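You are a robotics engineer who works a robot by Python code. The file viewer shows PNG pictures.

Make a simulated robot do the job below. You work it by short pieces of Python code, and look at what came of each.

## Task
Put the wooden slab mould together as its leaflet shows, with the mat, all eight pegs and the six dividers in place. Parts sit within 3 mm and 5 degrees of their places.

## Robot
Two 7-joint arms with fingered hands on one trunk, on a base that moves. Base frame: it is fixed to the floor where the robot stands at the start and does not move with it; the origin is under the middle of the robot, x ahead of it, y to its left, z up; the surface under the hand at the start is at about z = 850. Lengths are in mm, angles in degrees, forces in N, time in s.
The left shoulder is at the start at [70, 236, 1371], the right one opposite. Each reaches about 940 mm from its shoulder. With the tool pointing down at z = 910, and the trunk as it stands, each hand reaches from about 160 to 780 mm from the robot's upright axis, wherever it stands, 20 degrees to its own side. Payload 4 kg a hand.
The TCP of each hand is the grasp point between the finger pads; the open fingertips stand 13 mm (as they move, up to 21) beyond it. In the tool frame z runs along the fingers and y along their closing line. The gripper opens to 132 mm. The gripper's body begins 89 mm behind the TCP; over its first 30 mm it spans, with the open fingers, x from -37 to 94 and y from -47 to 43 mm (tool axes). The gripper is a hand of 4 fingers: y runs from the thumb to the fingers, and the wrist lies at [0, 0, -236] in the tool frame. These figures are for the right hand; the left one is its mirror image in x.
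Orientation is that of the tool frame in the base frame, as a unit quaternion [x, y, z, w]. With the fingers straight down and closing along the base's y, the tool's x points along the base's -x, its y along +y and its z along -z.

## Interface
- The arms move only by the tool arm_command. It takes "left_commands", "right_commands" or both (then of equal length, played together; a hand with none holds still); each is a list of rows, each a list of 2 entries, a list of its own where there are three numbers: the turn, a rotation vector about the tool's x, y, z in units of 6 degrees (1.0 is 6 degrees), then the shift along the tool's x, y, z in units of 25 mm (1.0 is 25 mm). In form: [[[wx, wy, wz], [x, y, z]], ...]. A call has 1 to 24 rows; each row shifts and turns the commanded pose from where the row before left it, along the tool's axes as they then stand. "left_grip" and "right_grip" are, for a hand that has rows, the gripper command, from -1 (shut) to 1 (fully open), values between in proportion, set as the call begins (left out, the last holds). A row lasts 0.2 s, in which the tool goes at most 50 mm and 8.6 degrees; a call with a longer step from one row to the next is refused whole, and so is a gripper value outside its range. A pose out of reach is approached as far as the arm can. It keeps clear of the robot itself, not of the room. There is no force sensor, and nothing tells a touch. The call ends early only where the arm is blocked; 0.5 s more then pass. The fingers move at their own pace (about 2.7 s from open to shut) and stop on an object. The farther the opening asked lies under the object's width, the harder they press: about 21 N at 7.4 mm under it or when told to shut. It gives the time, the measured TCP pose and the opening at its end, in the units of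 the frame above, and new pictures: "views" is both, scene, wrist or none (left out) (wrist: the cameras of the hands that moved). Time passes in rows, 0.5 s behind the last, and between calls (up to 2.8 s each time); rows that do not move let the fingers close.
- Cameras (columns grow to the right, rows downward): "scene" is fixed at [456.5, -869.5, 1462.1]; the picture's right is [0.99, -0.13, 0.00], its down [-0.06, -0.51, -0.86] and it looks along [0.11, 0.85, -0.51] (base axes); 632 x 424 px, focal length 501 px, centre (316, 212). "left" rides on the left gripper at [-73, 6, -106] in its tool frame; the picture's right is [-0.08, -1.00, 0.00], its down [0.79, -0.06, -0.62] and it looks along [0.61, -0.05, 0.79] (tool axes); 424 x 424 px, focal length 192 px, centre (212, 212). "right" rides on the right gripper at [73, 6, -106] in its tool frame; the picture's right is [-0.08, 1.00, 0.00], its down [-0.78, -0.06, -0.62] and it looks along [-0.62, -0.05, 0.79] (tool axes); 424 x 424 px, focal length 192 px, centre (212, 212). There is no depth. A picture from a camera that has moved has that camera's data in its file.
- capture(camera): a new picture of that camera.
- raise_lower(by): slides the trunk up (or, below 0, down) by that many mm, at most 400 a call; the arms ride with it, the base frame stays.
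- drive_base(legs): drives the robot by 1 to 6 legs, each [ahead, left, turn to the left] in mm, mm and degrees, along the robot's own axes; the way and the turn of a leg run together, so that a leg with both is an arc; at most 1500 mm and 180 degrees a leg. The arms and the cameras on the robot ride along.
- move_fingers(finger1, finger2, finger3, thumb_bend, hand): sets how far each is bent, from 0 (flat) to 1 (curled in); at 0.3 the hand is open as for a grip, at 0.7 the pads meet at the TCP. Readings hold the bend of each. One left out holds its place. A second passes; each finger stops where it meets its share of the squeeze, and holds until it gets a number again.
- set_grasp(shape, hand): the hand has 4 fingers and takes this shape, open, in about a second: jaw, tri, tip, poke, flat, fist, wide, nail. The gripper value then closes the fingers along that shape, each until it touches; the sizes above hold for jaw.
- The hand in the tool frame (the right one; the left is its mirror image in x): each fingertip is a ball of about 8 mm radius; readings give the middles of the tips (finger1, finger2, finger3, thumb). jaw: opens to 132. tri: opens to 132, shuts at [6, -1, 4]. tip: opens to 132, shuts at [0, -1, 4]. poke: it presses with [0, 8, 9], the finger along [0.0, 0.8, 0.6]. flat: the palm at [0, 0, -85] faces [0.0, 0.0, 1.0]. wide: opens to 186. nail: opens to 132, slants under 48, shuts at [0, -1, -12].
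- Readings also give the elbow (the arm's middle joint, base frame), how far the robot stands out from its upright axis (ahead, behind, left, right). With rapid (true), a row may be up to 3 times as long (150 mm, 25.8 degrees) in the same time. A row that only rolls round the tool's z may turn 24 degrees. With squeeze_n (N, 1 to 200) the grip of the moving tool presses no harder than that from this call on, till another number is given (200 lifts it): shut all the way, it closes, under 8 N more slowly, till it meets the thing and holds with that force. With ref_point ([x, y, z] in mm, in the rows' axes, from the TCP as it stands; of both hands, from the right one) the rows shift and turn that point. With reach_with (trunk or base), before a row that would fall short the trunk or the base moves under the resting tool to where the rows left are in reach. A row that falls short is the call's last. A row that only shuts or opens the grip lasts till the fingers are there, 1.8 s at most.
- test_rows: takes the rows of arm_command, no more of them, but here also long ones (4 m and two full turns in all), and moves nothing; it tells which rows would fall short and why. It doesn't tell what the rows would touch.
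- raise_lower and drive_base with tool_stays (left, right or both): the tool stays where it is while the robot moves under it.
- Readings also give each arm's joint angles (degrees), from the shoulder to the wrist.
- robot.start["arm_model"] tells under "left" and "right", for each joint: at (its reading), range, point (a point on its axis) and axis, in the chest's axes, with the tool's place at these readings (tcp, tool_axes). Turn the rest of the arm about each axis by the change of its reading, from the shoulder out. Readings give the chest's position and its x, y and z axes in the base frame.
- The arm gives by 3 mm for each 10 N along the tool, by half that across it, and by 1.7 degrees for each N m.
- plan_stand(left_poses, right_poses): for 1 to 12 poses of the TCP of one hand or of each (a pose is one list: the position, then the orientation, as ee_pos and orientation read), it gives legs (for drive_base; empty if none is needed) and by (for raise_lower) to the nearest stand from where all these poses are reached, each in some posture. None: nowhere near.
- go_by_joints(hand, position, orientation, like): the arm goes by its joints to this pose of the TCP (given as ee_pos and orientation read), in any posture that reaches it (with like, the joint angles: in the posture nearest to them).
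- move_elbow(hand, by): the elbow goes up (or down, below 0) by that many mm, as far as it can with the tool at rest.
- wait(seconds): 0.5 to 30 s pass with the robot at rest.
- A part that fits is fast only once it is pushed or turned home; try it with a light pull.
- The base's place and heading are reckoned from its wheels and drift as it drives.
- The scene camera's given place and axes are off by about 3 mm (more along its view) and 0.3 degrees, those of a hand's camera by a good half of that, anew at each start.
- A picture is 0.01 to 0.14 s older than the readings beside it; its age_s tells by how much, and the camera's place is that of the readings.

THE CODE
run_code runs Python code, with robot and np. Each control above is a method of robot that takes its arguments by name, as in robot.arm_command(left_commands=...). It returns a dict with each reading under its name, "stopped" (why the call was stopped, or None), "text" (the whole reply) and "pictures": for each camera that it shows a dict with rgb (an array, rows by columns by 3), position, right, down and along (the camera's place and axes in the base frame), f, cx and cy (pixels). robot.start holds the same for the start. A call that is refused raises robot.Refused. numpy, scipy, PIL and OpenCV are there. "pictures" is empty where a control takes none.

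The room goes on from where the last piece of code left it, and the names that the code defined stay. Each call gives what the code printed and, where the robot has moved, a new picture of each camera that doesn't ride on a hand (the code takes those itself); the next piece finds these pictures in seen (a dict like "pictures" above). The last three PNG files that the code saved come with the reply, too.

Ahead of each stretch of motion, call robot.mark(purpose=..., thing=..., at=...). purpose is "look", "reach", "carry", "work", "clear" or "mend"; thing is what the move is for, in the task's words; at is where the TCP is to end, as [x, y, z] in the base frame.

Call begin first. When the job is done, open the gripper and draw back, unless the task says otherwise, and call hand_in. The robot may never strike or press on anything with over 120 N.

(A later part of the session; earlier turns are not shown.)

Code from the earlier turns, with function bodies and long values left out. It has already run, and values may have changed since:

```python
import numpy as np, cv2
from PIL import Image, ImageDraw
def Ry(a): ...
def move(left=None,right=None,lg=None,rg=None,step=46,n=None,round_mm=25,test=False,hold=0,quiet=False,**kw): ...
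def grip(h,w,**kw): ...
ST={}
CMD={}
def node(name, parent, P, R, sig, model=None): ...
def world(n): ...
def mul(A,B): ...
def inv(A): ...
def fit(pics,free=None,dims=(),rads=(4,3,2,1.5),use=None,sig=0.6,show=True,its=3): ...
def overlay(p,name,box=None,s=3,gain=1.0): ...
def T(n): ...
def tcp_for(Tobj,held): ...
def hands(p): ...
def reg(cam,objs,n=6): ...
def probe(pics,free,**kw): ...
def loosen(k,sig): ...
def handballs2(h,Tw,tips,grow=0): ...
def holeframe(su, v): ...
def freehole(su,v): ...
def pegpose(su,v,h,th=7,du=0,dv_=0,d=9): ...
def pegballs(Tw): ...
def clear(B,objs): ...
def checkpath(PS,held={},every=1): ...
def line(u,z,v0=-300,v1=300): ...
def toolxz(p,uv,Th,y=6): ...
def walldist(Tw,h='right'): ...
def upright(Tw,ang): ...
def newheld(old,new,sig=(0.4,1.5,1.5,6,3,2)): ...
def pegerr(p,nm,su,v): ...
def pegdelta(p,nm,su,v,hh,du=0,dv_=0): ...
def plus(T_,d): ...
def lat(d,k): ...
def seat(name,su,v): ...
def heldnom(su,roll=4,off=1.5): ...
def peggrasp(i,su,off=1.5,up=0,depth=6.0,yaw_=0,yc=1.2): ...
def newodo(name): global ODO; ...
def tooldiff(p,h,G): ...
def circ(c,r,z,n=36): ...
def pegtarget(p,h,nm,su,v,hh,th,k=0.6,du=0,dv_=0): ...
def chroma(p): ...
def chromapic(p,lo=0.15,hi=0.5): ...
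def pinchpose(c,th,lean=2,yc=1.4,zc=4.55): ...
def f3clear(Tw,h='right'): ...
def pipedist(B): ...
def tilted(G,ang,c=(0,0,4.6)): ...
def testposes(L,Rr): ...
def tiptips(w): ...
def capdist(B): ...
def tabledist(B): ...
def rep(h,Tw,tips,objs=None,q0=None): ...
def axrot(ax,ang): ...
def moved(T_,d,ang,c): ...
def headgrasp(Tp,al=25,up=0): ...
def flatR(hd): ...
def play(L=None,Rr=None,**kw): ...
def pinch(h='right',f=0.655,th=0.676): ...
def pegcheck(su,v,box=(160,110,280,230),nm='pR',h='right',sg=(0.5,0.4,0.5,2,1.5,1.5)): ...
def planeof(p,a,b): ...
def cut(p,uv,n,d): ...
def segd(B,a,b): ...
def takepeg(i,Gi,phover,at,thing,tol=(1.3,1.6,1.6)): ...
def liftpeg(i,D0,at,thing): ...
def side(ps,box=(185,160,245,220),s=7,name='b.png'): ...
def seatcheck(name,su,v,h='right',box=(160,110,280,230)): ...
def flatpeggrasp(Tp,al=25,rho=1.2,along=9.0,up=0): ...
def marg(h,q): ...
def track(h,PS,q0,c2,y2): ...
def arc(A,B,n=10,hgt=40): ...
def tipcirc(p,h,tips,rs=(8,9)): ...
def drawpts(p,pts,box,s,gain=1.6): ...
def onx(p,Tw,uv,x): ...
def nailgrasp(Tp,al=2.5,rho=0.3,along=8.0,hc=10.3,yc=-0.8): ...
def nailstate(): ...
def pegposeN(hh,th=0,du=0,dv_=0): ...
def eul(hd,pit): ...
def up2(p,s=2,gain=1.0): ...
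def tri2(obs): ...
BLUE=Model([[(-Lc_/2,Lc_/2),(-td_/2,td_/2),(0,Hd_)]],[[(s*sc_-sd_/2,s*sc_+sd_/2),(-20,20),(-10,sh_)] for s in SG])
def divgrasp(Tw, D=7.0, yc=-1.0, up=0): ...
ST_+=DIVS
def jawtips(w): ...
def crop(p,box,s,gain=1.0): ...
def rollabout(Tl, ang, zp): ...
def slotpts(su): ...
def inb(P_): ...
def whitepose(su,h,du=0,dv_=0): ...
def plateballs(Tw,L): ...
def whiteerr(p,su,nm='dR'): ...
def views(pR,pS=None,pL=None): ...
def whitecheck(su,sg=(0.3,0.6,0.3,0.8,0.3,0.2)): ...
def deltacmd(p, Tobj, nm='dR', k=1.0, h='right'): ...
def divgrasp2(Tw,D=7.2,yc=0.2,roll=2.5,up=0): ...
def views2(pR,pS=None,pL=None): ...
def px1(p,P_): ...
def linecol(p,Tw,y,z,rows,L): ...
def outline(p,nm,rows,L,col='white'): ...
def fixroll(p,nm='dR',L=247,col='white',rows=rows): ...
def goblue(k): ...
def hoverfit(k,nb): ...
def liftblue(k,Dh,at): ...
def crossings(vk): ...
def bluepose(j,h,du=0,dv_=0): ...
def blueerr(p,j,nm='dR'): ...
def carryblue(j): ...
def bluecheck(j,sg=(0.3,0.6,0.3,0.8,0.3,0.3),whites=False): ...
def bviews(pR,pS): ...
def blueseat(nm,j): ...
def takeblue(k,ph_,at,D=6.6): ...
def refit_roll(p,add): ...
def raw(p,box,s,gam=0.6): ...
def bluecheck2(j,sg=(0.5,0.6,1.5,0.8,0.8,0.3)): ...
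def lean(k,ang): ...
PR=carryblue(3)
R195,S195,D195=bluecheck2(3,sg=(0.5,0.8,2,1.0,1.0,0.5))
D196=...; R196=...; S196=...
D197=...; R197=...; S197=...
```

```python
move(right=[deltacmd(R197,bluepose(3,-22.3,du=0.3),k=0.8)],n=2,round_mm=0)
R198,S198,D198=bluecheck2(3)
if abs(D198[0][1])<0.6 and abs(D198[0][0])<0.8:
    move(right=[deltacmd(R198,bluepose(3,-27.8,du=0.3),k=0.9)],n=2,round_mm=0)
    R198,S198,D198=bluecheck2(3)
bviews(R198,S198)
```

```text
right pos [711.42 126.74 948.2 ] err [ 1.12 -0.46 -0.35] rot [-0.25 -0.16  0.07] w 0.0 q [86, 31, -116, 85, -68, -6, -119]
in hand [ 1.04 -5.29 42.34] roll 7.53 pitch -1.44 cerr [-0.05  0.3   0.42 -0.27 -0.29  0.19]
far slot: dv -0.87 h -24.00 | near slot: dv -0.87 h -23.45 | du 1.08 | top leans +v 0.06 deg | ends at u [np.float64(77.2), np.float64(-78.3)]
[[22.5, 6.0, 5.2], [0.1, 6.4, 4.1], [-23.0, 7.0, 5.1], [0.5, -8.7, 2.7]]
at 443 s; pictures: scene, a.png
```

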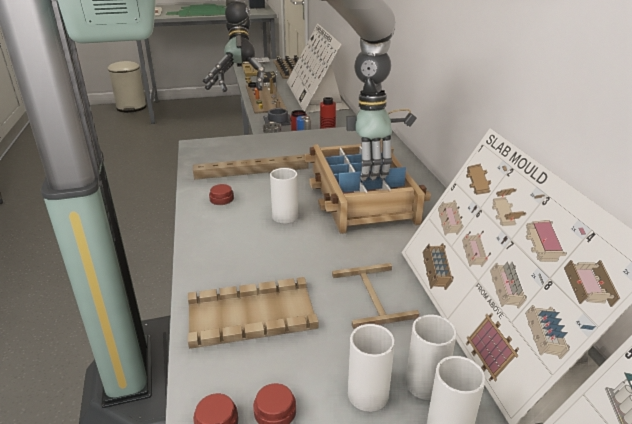

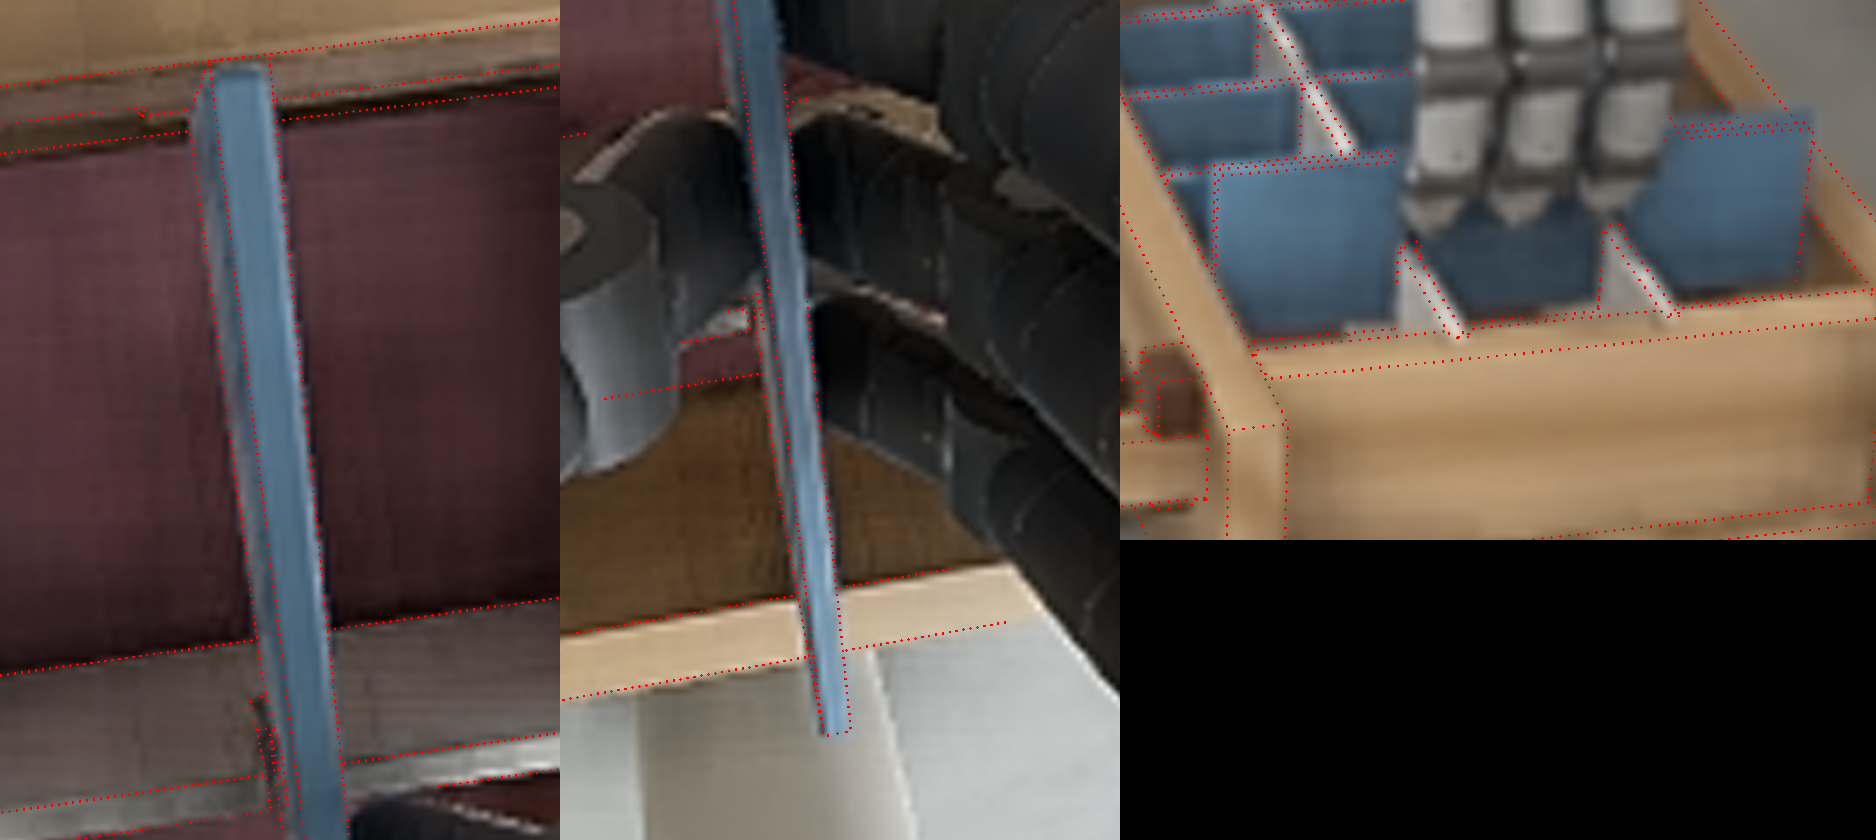

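```python
P_,R_=T('dR'); node('dR','right',np.array([1.0,-5.1,40.9]),Ry(-0.75)@R_ if abs(np.degrees((Ry(-0.75)@R_)[2,0]))<1 else Ry(0.75)@R_,[0.3,0.5,0.3,0.6,0.2,0.3],BLUE)
fit([R198],free=['dR'],rads=(1.5,1.2),show=False); print(T('dR')[0],np.degrees(T('dR')[1][2,0])); D=blueerr(R198,3)
C=CMD['right']; Rb=world('base')[1]
dz=-28.2-D[0][2]
move(right=[plus(C,Rb@[-0.35,0.5,-0.8]),plus(C,Rb@[-0.35,0.5,dz])],n=3,round_mm=0)
R199,S199,D199=bluecheck2(3,sg=(0.3,0.5,0.5,0.6,0.3,0.3)); bviews(R199,S199)
```

```text
[ 0.97 -5.16 41.01] -0.7035185546612014
far slot: dv -0.81 h -22.33 | near slot: dv -0.84 h -22.47 | du 0.99 | top leans +v 0.16 deg | ends at u [np.float64(77.1), np.float64(-78.4)]
right pos [710.52 126.84 944.5 ] err [ 0.61 -0.82  1.75] rot [-0.25 -0.28  0.08] w 0.0 q [86, 31, -116, 85, -68, -6, -119]
in hand [ 0.98 -5.15 41.2 ] roll 7.42 pitch -0.78 cerr [-0.36  0.21  1.24 -0.26 -0.29  0.22]
far slot: dv -0.40 h -27.54 | near slot: dv -0.44 h -27.60 | du 0.33 | top leans +v 0.17 deg | ends at u [np.float64(76.4), np.float64(-79.0)]
[[22.5, 6.0, 5.2], [0.1, 6.4, 4.1], [-23.0, 7.0, 5.1], [0.5, -8.7, 2.7]]
at 444 s; pictures: scene, a.png
```

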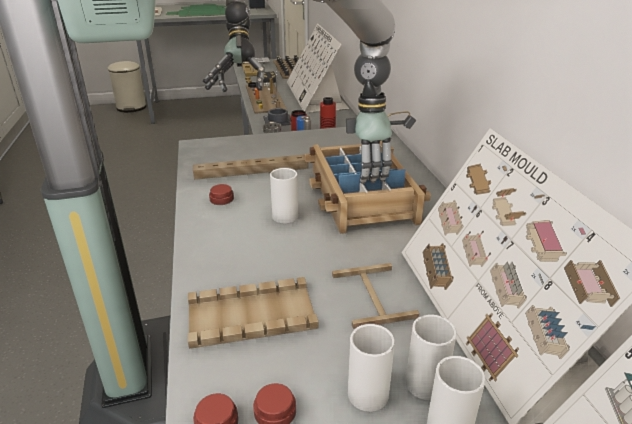

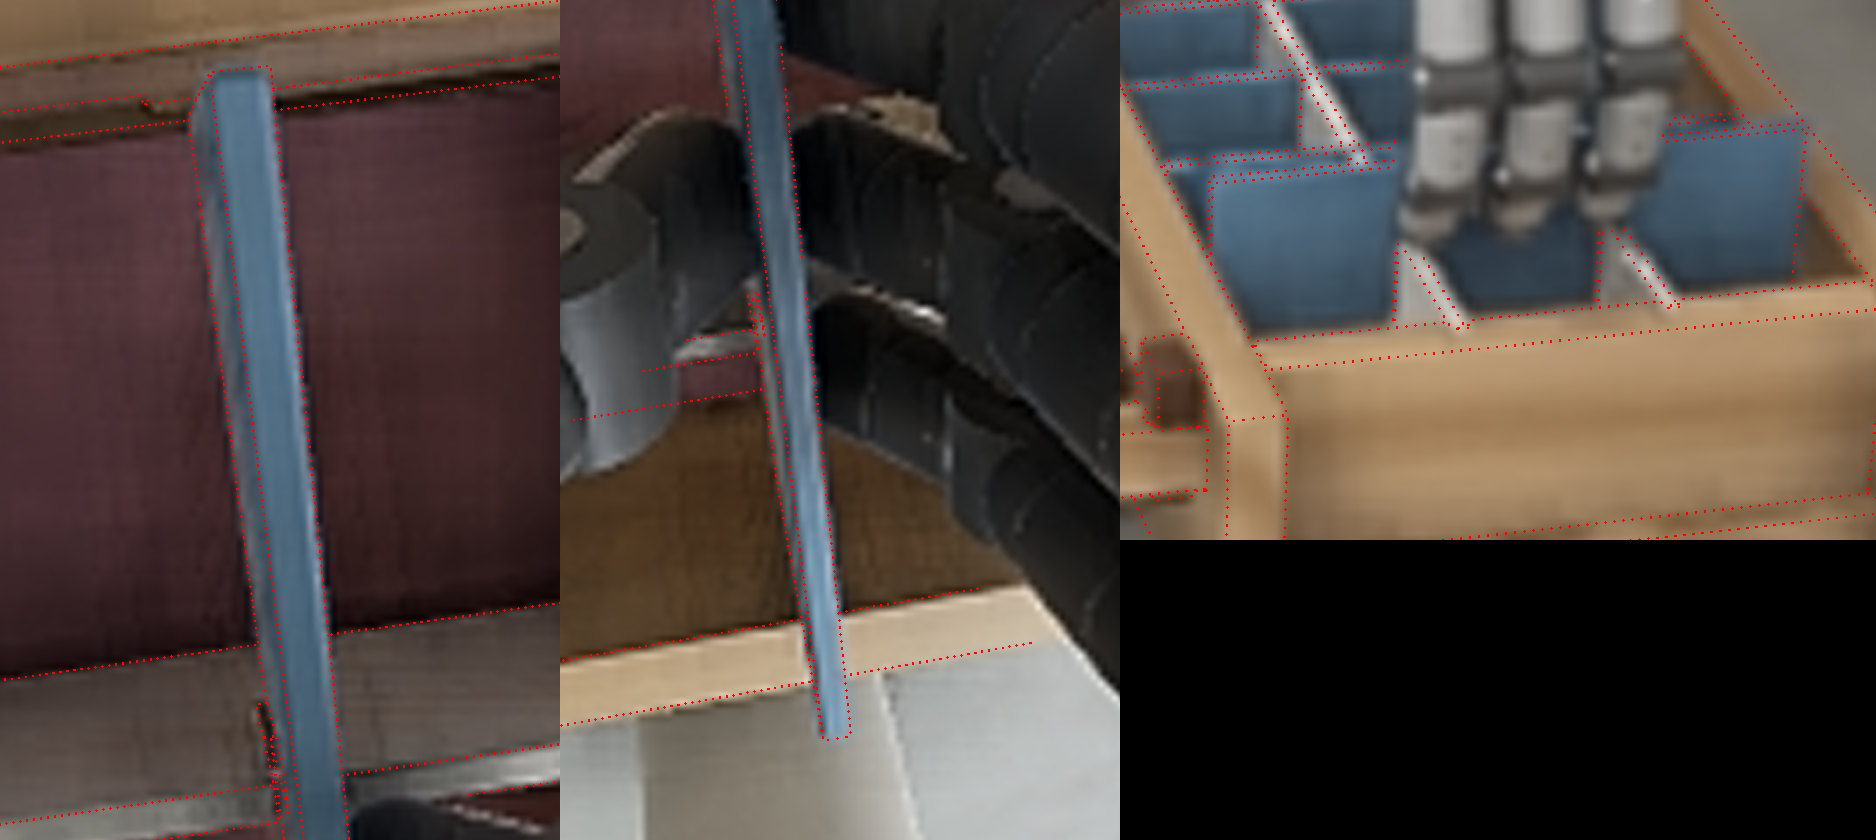

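```python
robot.mark(purpose='clear',thing='last blue cross divider',at=[710,127,944])
grip('right',11)
R200,S200=blueseat('b3',3)
```

```text
right pos [710.02 126.95 944.  ] err [ 0.11 -0.72  1.25] rot [-0.25 -0.28  0.08] w 12.3 q [86, 31, -116, 85, -68, -6, -119]
  tips [[23.1, 12.8, 5.5], [0.4, 13.0, 5.3], [-22.2, 13.7, 4.9], [0.0, -15.6, 3.2]]
pics [(390, 'r', 2355, 0.2), (391, 's', 1046, 0.17)]
b3             [ -1.45 -73.38  30.96 179.54  -0.2   -0.38] d [ 0.17  0.44 -0.89  0.38  0.2   0.14] sd [0.4  0.13 1.04 0.15 0.49 0.06]
far slot: dv 0.51 h -48.84 | near slot: dv 0.37 h -48.65 | du 0.16 | top leans +v -0.38 deg | ends at u [np.float64(76.3), np.float64(-79.2)]
at 445 s; pictures: scene, b.png, a.png
```

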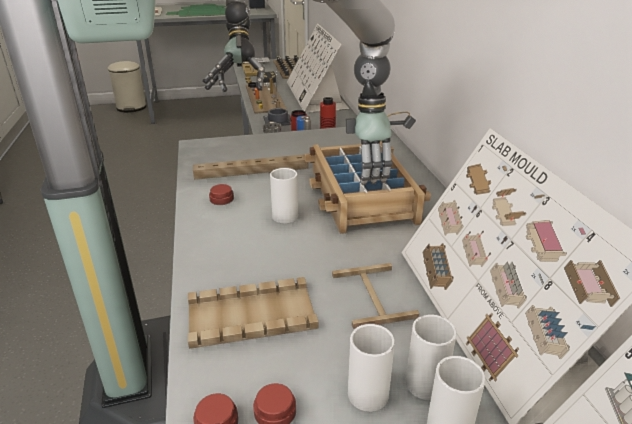

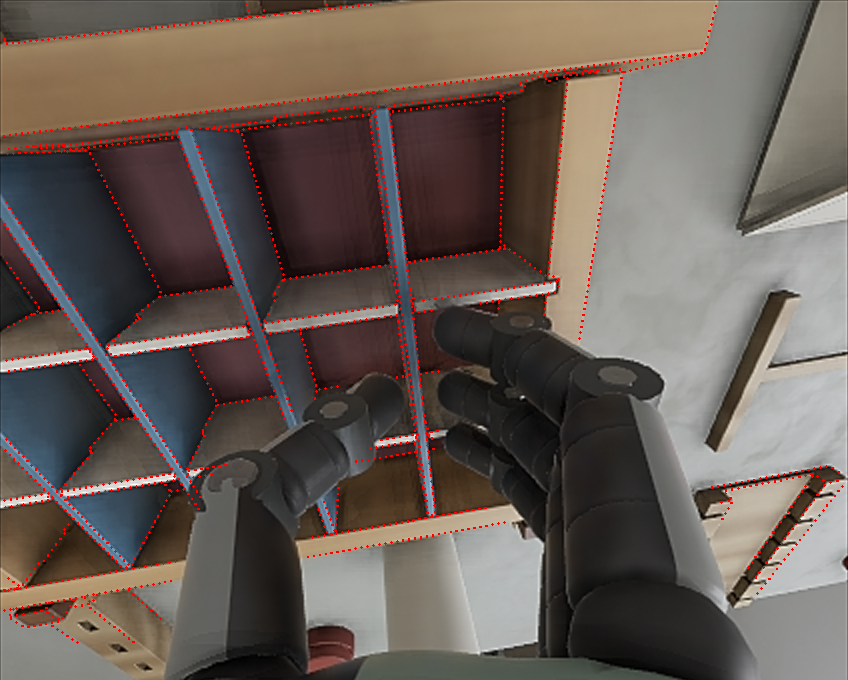

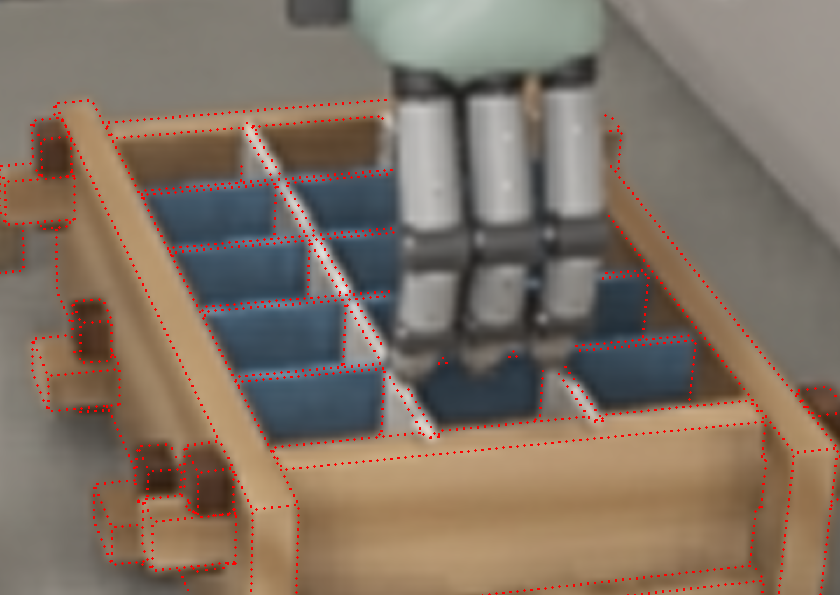

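```python
C=CMD['right']
E=(np.array([700.,185.,1075.]),C[1])
robot.mark(purpose='clear',thing='slab mould',at=[700,185,1075])
testposes(None,[plus(C,[0,0,30]),E,(np.array([590.,120.,1110.]),C[1])])
move(right=[plus(C,[0,0,28])],n=1,round_mm=0)
move(right=[plus(C,[0,8,70]),E],rg=1.0,step=22)
R201,S201,L201=reg('right',ST_),reg('scene',ST_),reg('left',ST_)
fit([R201],free=hands(R201)[1:],show=False); fit([L201],free=hands(L201)[:1],show=False)
overlay(R201,'a.png',s=3); overlay(S201,'b.png',box=(300,125,440,240),s=8); overlay(L201,'c.png',s=2)
```

```text
every row is in reach
right pos [708.73 129.15 971.6 ] err [-1.18  1.49  0.85] rot [-0.36 -0.27  0.19] w 11.6 q [89, 32, -116, 88, -70, -4, -117]
right pos [ 699.01  185.7  1075.5 ] err [-0.99  0.7   0.5 ] rot [-0.37 -0.16  0.18] w 131.5 q [106, 25, -121, 96, -72, 9, -105]
at 448 s; pictures: scene, a.png, b.png, c.png
```

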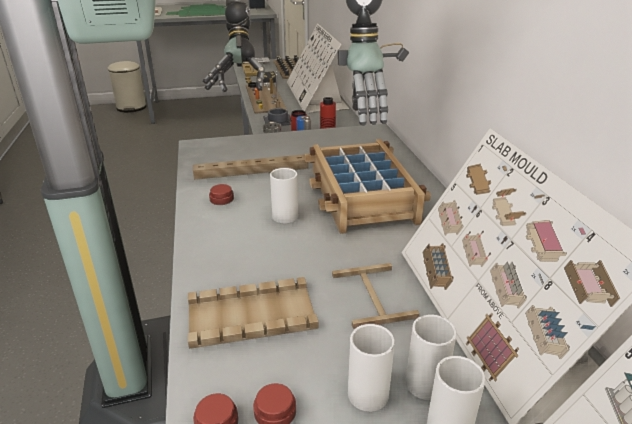

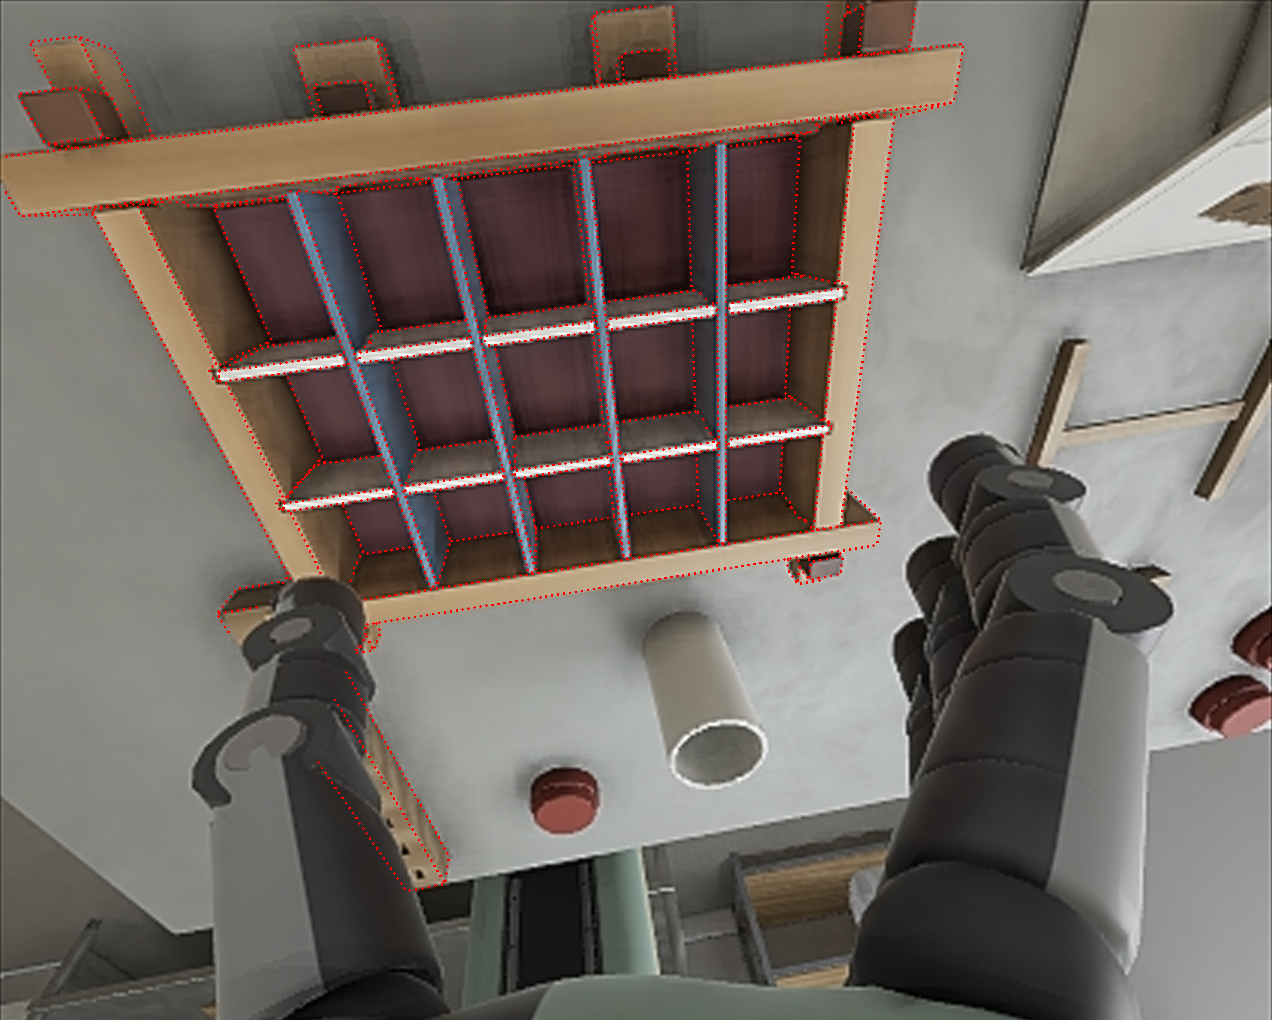

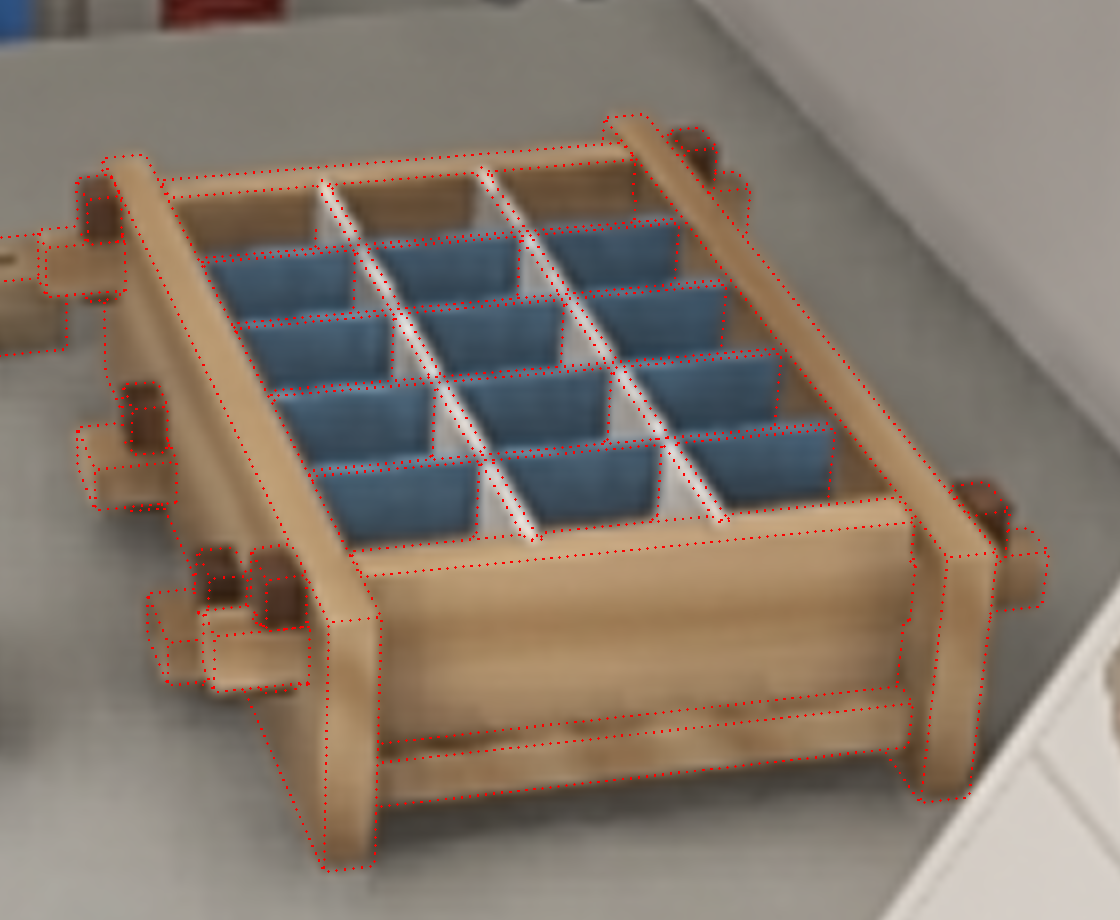

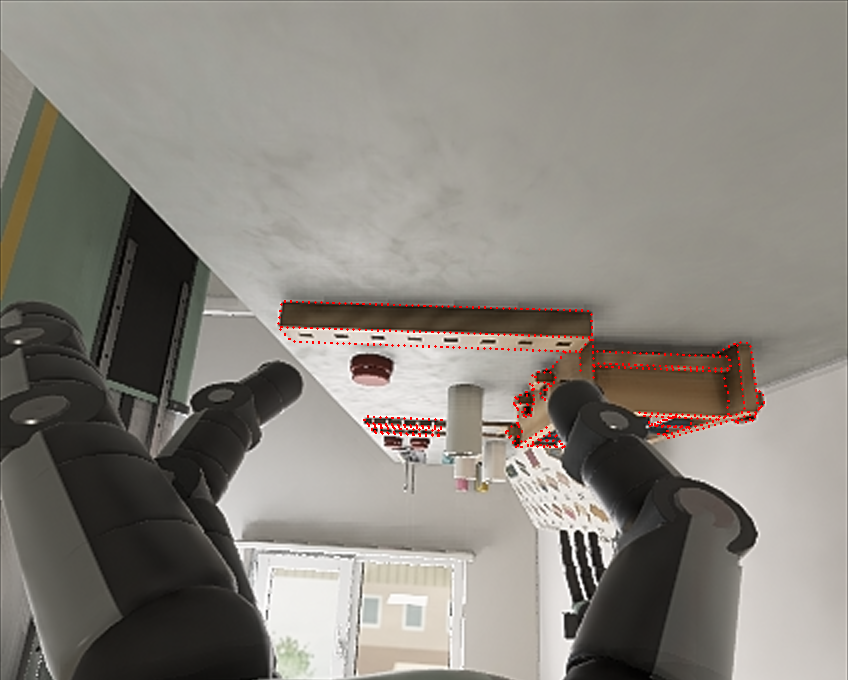

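```python
parts=['endR','endL','matB','sideB','sideA','qNLb','qFRb','qNRb','qFLb','qFLe','qFRe','qNRe','qNLe','wF','wN','b0','b1','b2','b3']
for k in ('wF','wN','b0','b1','b2','b3'): loosen(k,[0.8,0.8,1.0,1,1,0.5])
fit([R201,S201,R200],free=['wF','wN','b0','b1','b2','b3'],rads=(2,1.5,1.2),show=False)
B=world('base')
for k in parts:
    Tk=mul(inv(B),world(k)); tilt=np.degrees(np.arccos(np.clip(np.abs(Tk[1]).max(axis=0),0,1)))
    print(k,np.round(Tk[0],1),'axes off',np.round(tilt,1))
print(probe([R201,S201],[k for k in parts if k.startswith('q')]))
print(probe([R201,S201],['base','sideA','sideB','endR','endL']))
a=np.clip(np.asarray(seen['scene']['rgb'],float),0,255).astype(np.uint8)
Image.fromarray(a).crop((400,125,632,424)).resize((1160,1495),Image.LANCZOS).save('a.png')
s0=robot.start['pictures']['scene']['rgb']; side_=np.hstack([np.asarray(s0,np.uint8),a]); Image.fromarray(side_).resize((1896,636),Image.LANCZOS).save('b.png')
```

```text
endR [  -0.9 -128.    20.9] axes off [0.3 0.3 0. ]
endL [ -0.  128.4  21.1] axes off [0.2 0.2 0.2]
matB [-0.8 -0.3 26.4] axes off [0.2 0.2 0. ]
sideB [87.   0.3 -0.2] axes off [0.1 0.4 0.4]
sideA [-86.4   0.8  -0.1] axes off [0.2 0.4 0.4]
qNLb [-100.8   55.4   26.8] axes off [2.  1.8 0.9]
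qFRb [100.3 -55.3  26.6] axes off [0.5 1.8 1.8]
qNRb [-101.2  -54.8   26.5] axes off [2.7 0.2 2.8]
qFLb [101.5  54.5  26.5] axes off [1.  1.  0.9]
qFLe [101.  128.3  65.6] axes off [0.6 0.5 0.8]
qFRe [  99.7 -128.6   64.6] axes off [1.7 0.4 1.8]
qNRe [-101.3 -127.7   66.6] axes off [1.4 1.1 1.3]
qNLe [-100.5  128.4   66.5] axes off [1.5 0.7 1.5]
wF [26.  -0.9 31.7] axes off [0.2 0.5 0.4]
wN [-28.   -0.5  31.7] axes off [0.2 0.4 0.3]
b0 [-0.6 72.7 31.2] axes off [0.2 0.3 0.3]
b1 [-1.  24.1 31.3] axes off [0.3 0.3 0.2]
b2 [ -0.8 -24.9  31.8] axes off [1.  1.1 0.5]
b3 [ -1.4 -73.3  30.9] axes off [0.5 0.6 0.4]
{'qNLb': array([-0.04,  0.  , -0.  , -0.  , -0.09, -0.03]), 'qFRb': array([-0.03, -0.13,  0.15, -0.11, -0.44, -0.58]), 'qNRb': array([ 0.03,  0.01,  0.05,  0.  ,  0.11, -0.16]), 'qFLb': array([-0.26,  0.11, -0.  , -0.36, -0.93, -0.15]), 'qFLe': array([ 0.27, -0.01,  1.04, -0.63, -0.44,  0.01]), 'qFRe': array([-0.41,  0.05,  0.98,  0.85, -1.5 , -0.89]), 'qNRe': array([-0.41, -0.06, -0.54, -0.18,  0.03, -1.96]), 'qNLe': array([ 0.56,  0.12, -0.33, -0.26, -0.87, -0.81])}
{'base': array([ 0.15,  0.36, -0.  ,  0.  ,  0.  , -0.05]), 'sideA': array([-0.34,  0.  , -0.02,  0.02, -0.26, -0.05]), 'sideB': array([-0.27, -0.49,  0.02, -0.  ,  0.41, -0.11]), 'endR': array([-0.41, -0.28,  0.06,  0.01, -0.02,  0.16]), 'endL': array([-0.24, -0.43, -0.04,  0.08, -0.34,  0.25])}
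at 448 s; pictures: a.png, b.png
```

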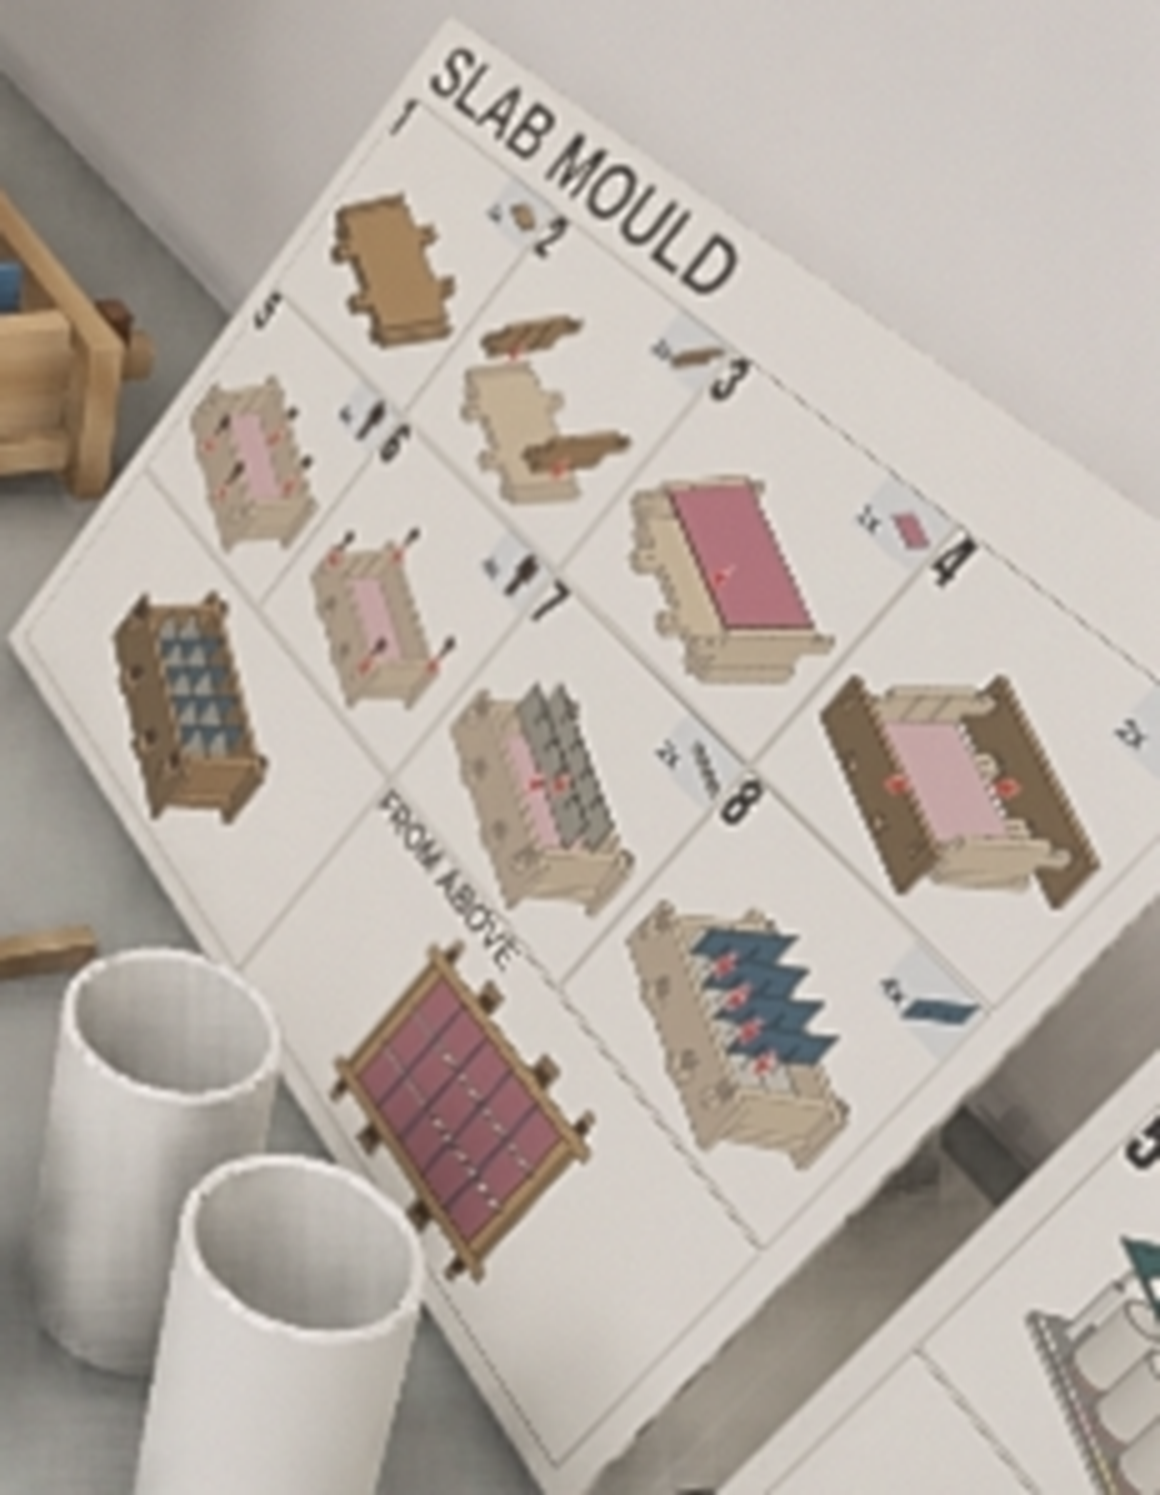

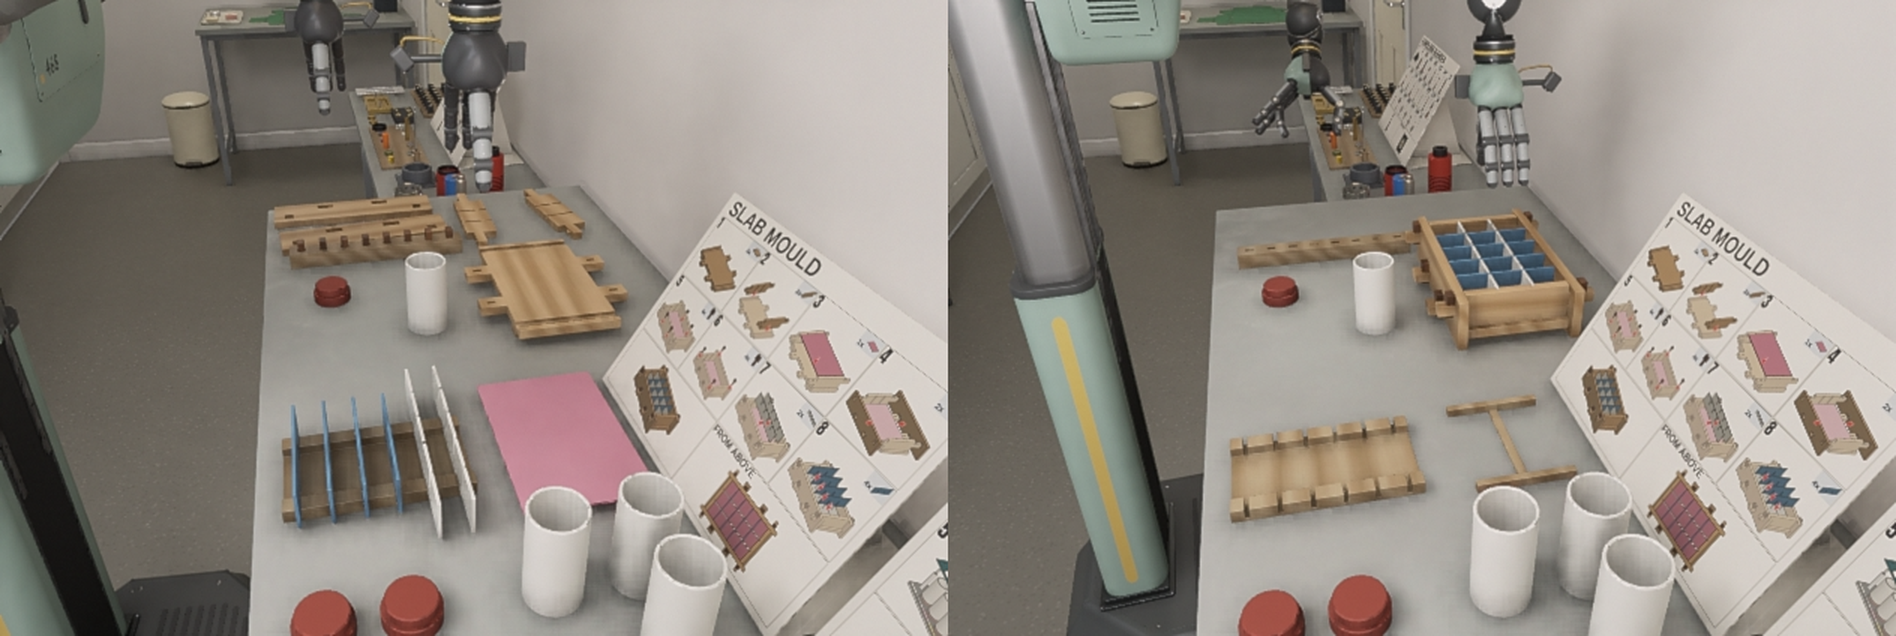

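```python
robot.mark(purpose='clear',thing='slab mould',at=[520,110,1120])
E2=(np.array([520.,110.,1120.]),CMD['right'][1]); testposes(None,[E2])
move(right=[E2],step=40)
R202,S202=reg('right',ST_),reg('scene',ST_); fit([R202],free=hands(R202)[1:],show=False)
print(probe([R202,S202],['qNLb','qNRb','qNRe','qNLe']))
overlay(R202,'a.png',s=2); overlay(S202,'b.png',box=(300,125,440,240),s=7)
```

```text
every row is in reach
right pos [ 521.93  108.48 1121.6 ] err [ 1.93 -1.52  1.6 ] rot [-0.02 -0.15  0.18] w 132.1 q [119, 43, -122, 140, -74, 5, -82]
{'qNLb': array([-0.1 , -0.01,  0.02,  0.18,  0.62,  0.56]), 'qNRb': array([ 0.01, -0.06,  0.04, -0.09,  0.03, -0.03]), 'qNRe': array([-0.68, -0.39, -0.37,  1.06, -0.36, -0.47]), 'qNLe': array([-0.1 ,  0.01, -0.68, -1.23, -2.16, -0.27])}
at 450 s; pictures: scene, a.png, b.png
```

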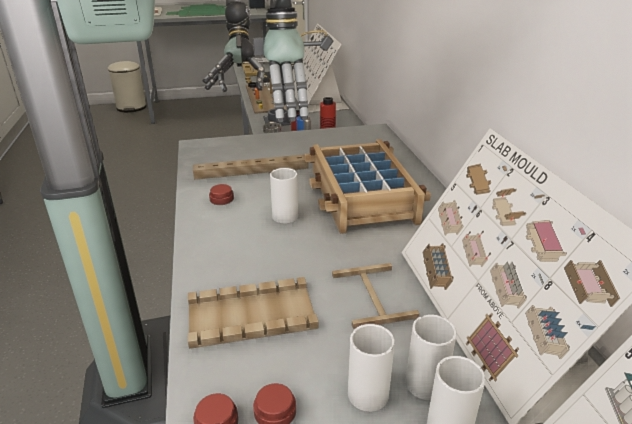

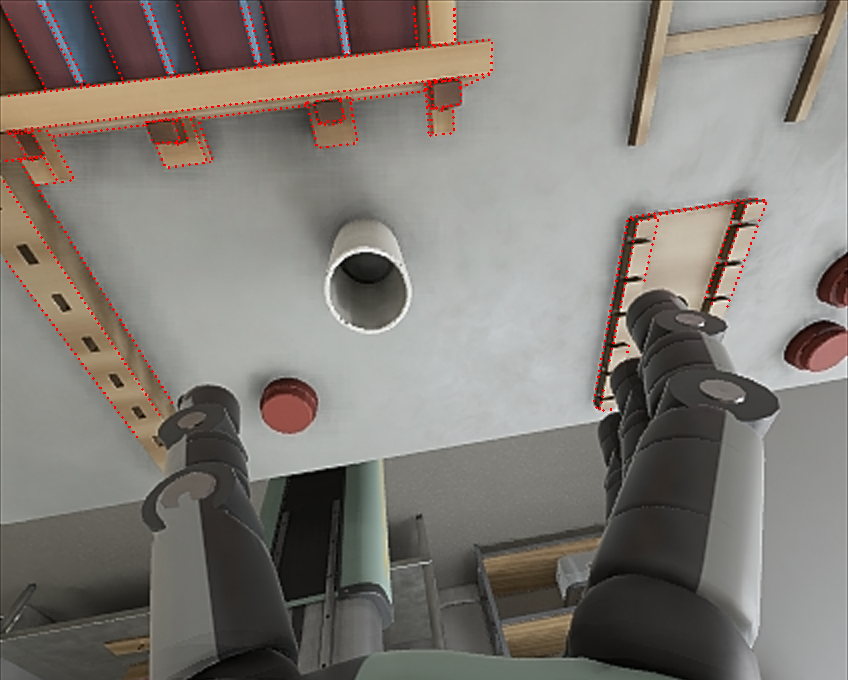

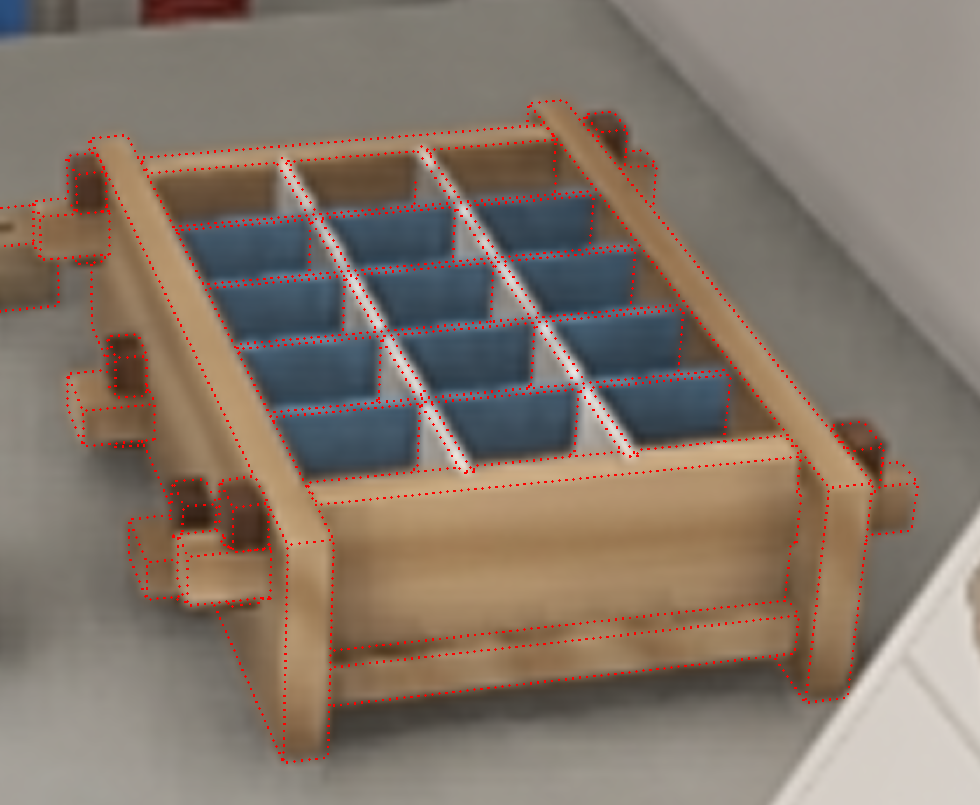

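Request:
hand_in()

```text
Handed in.
```

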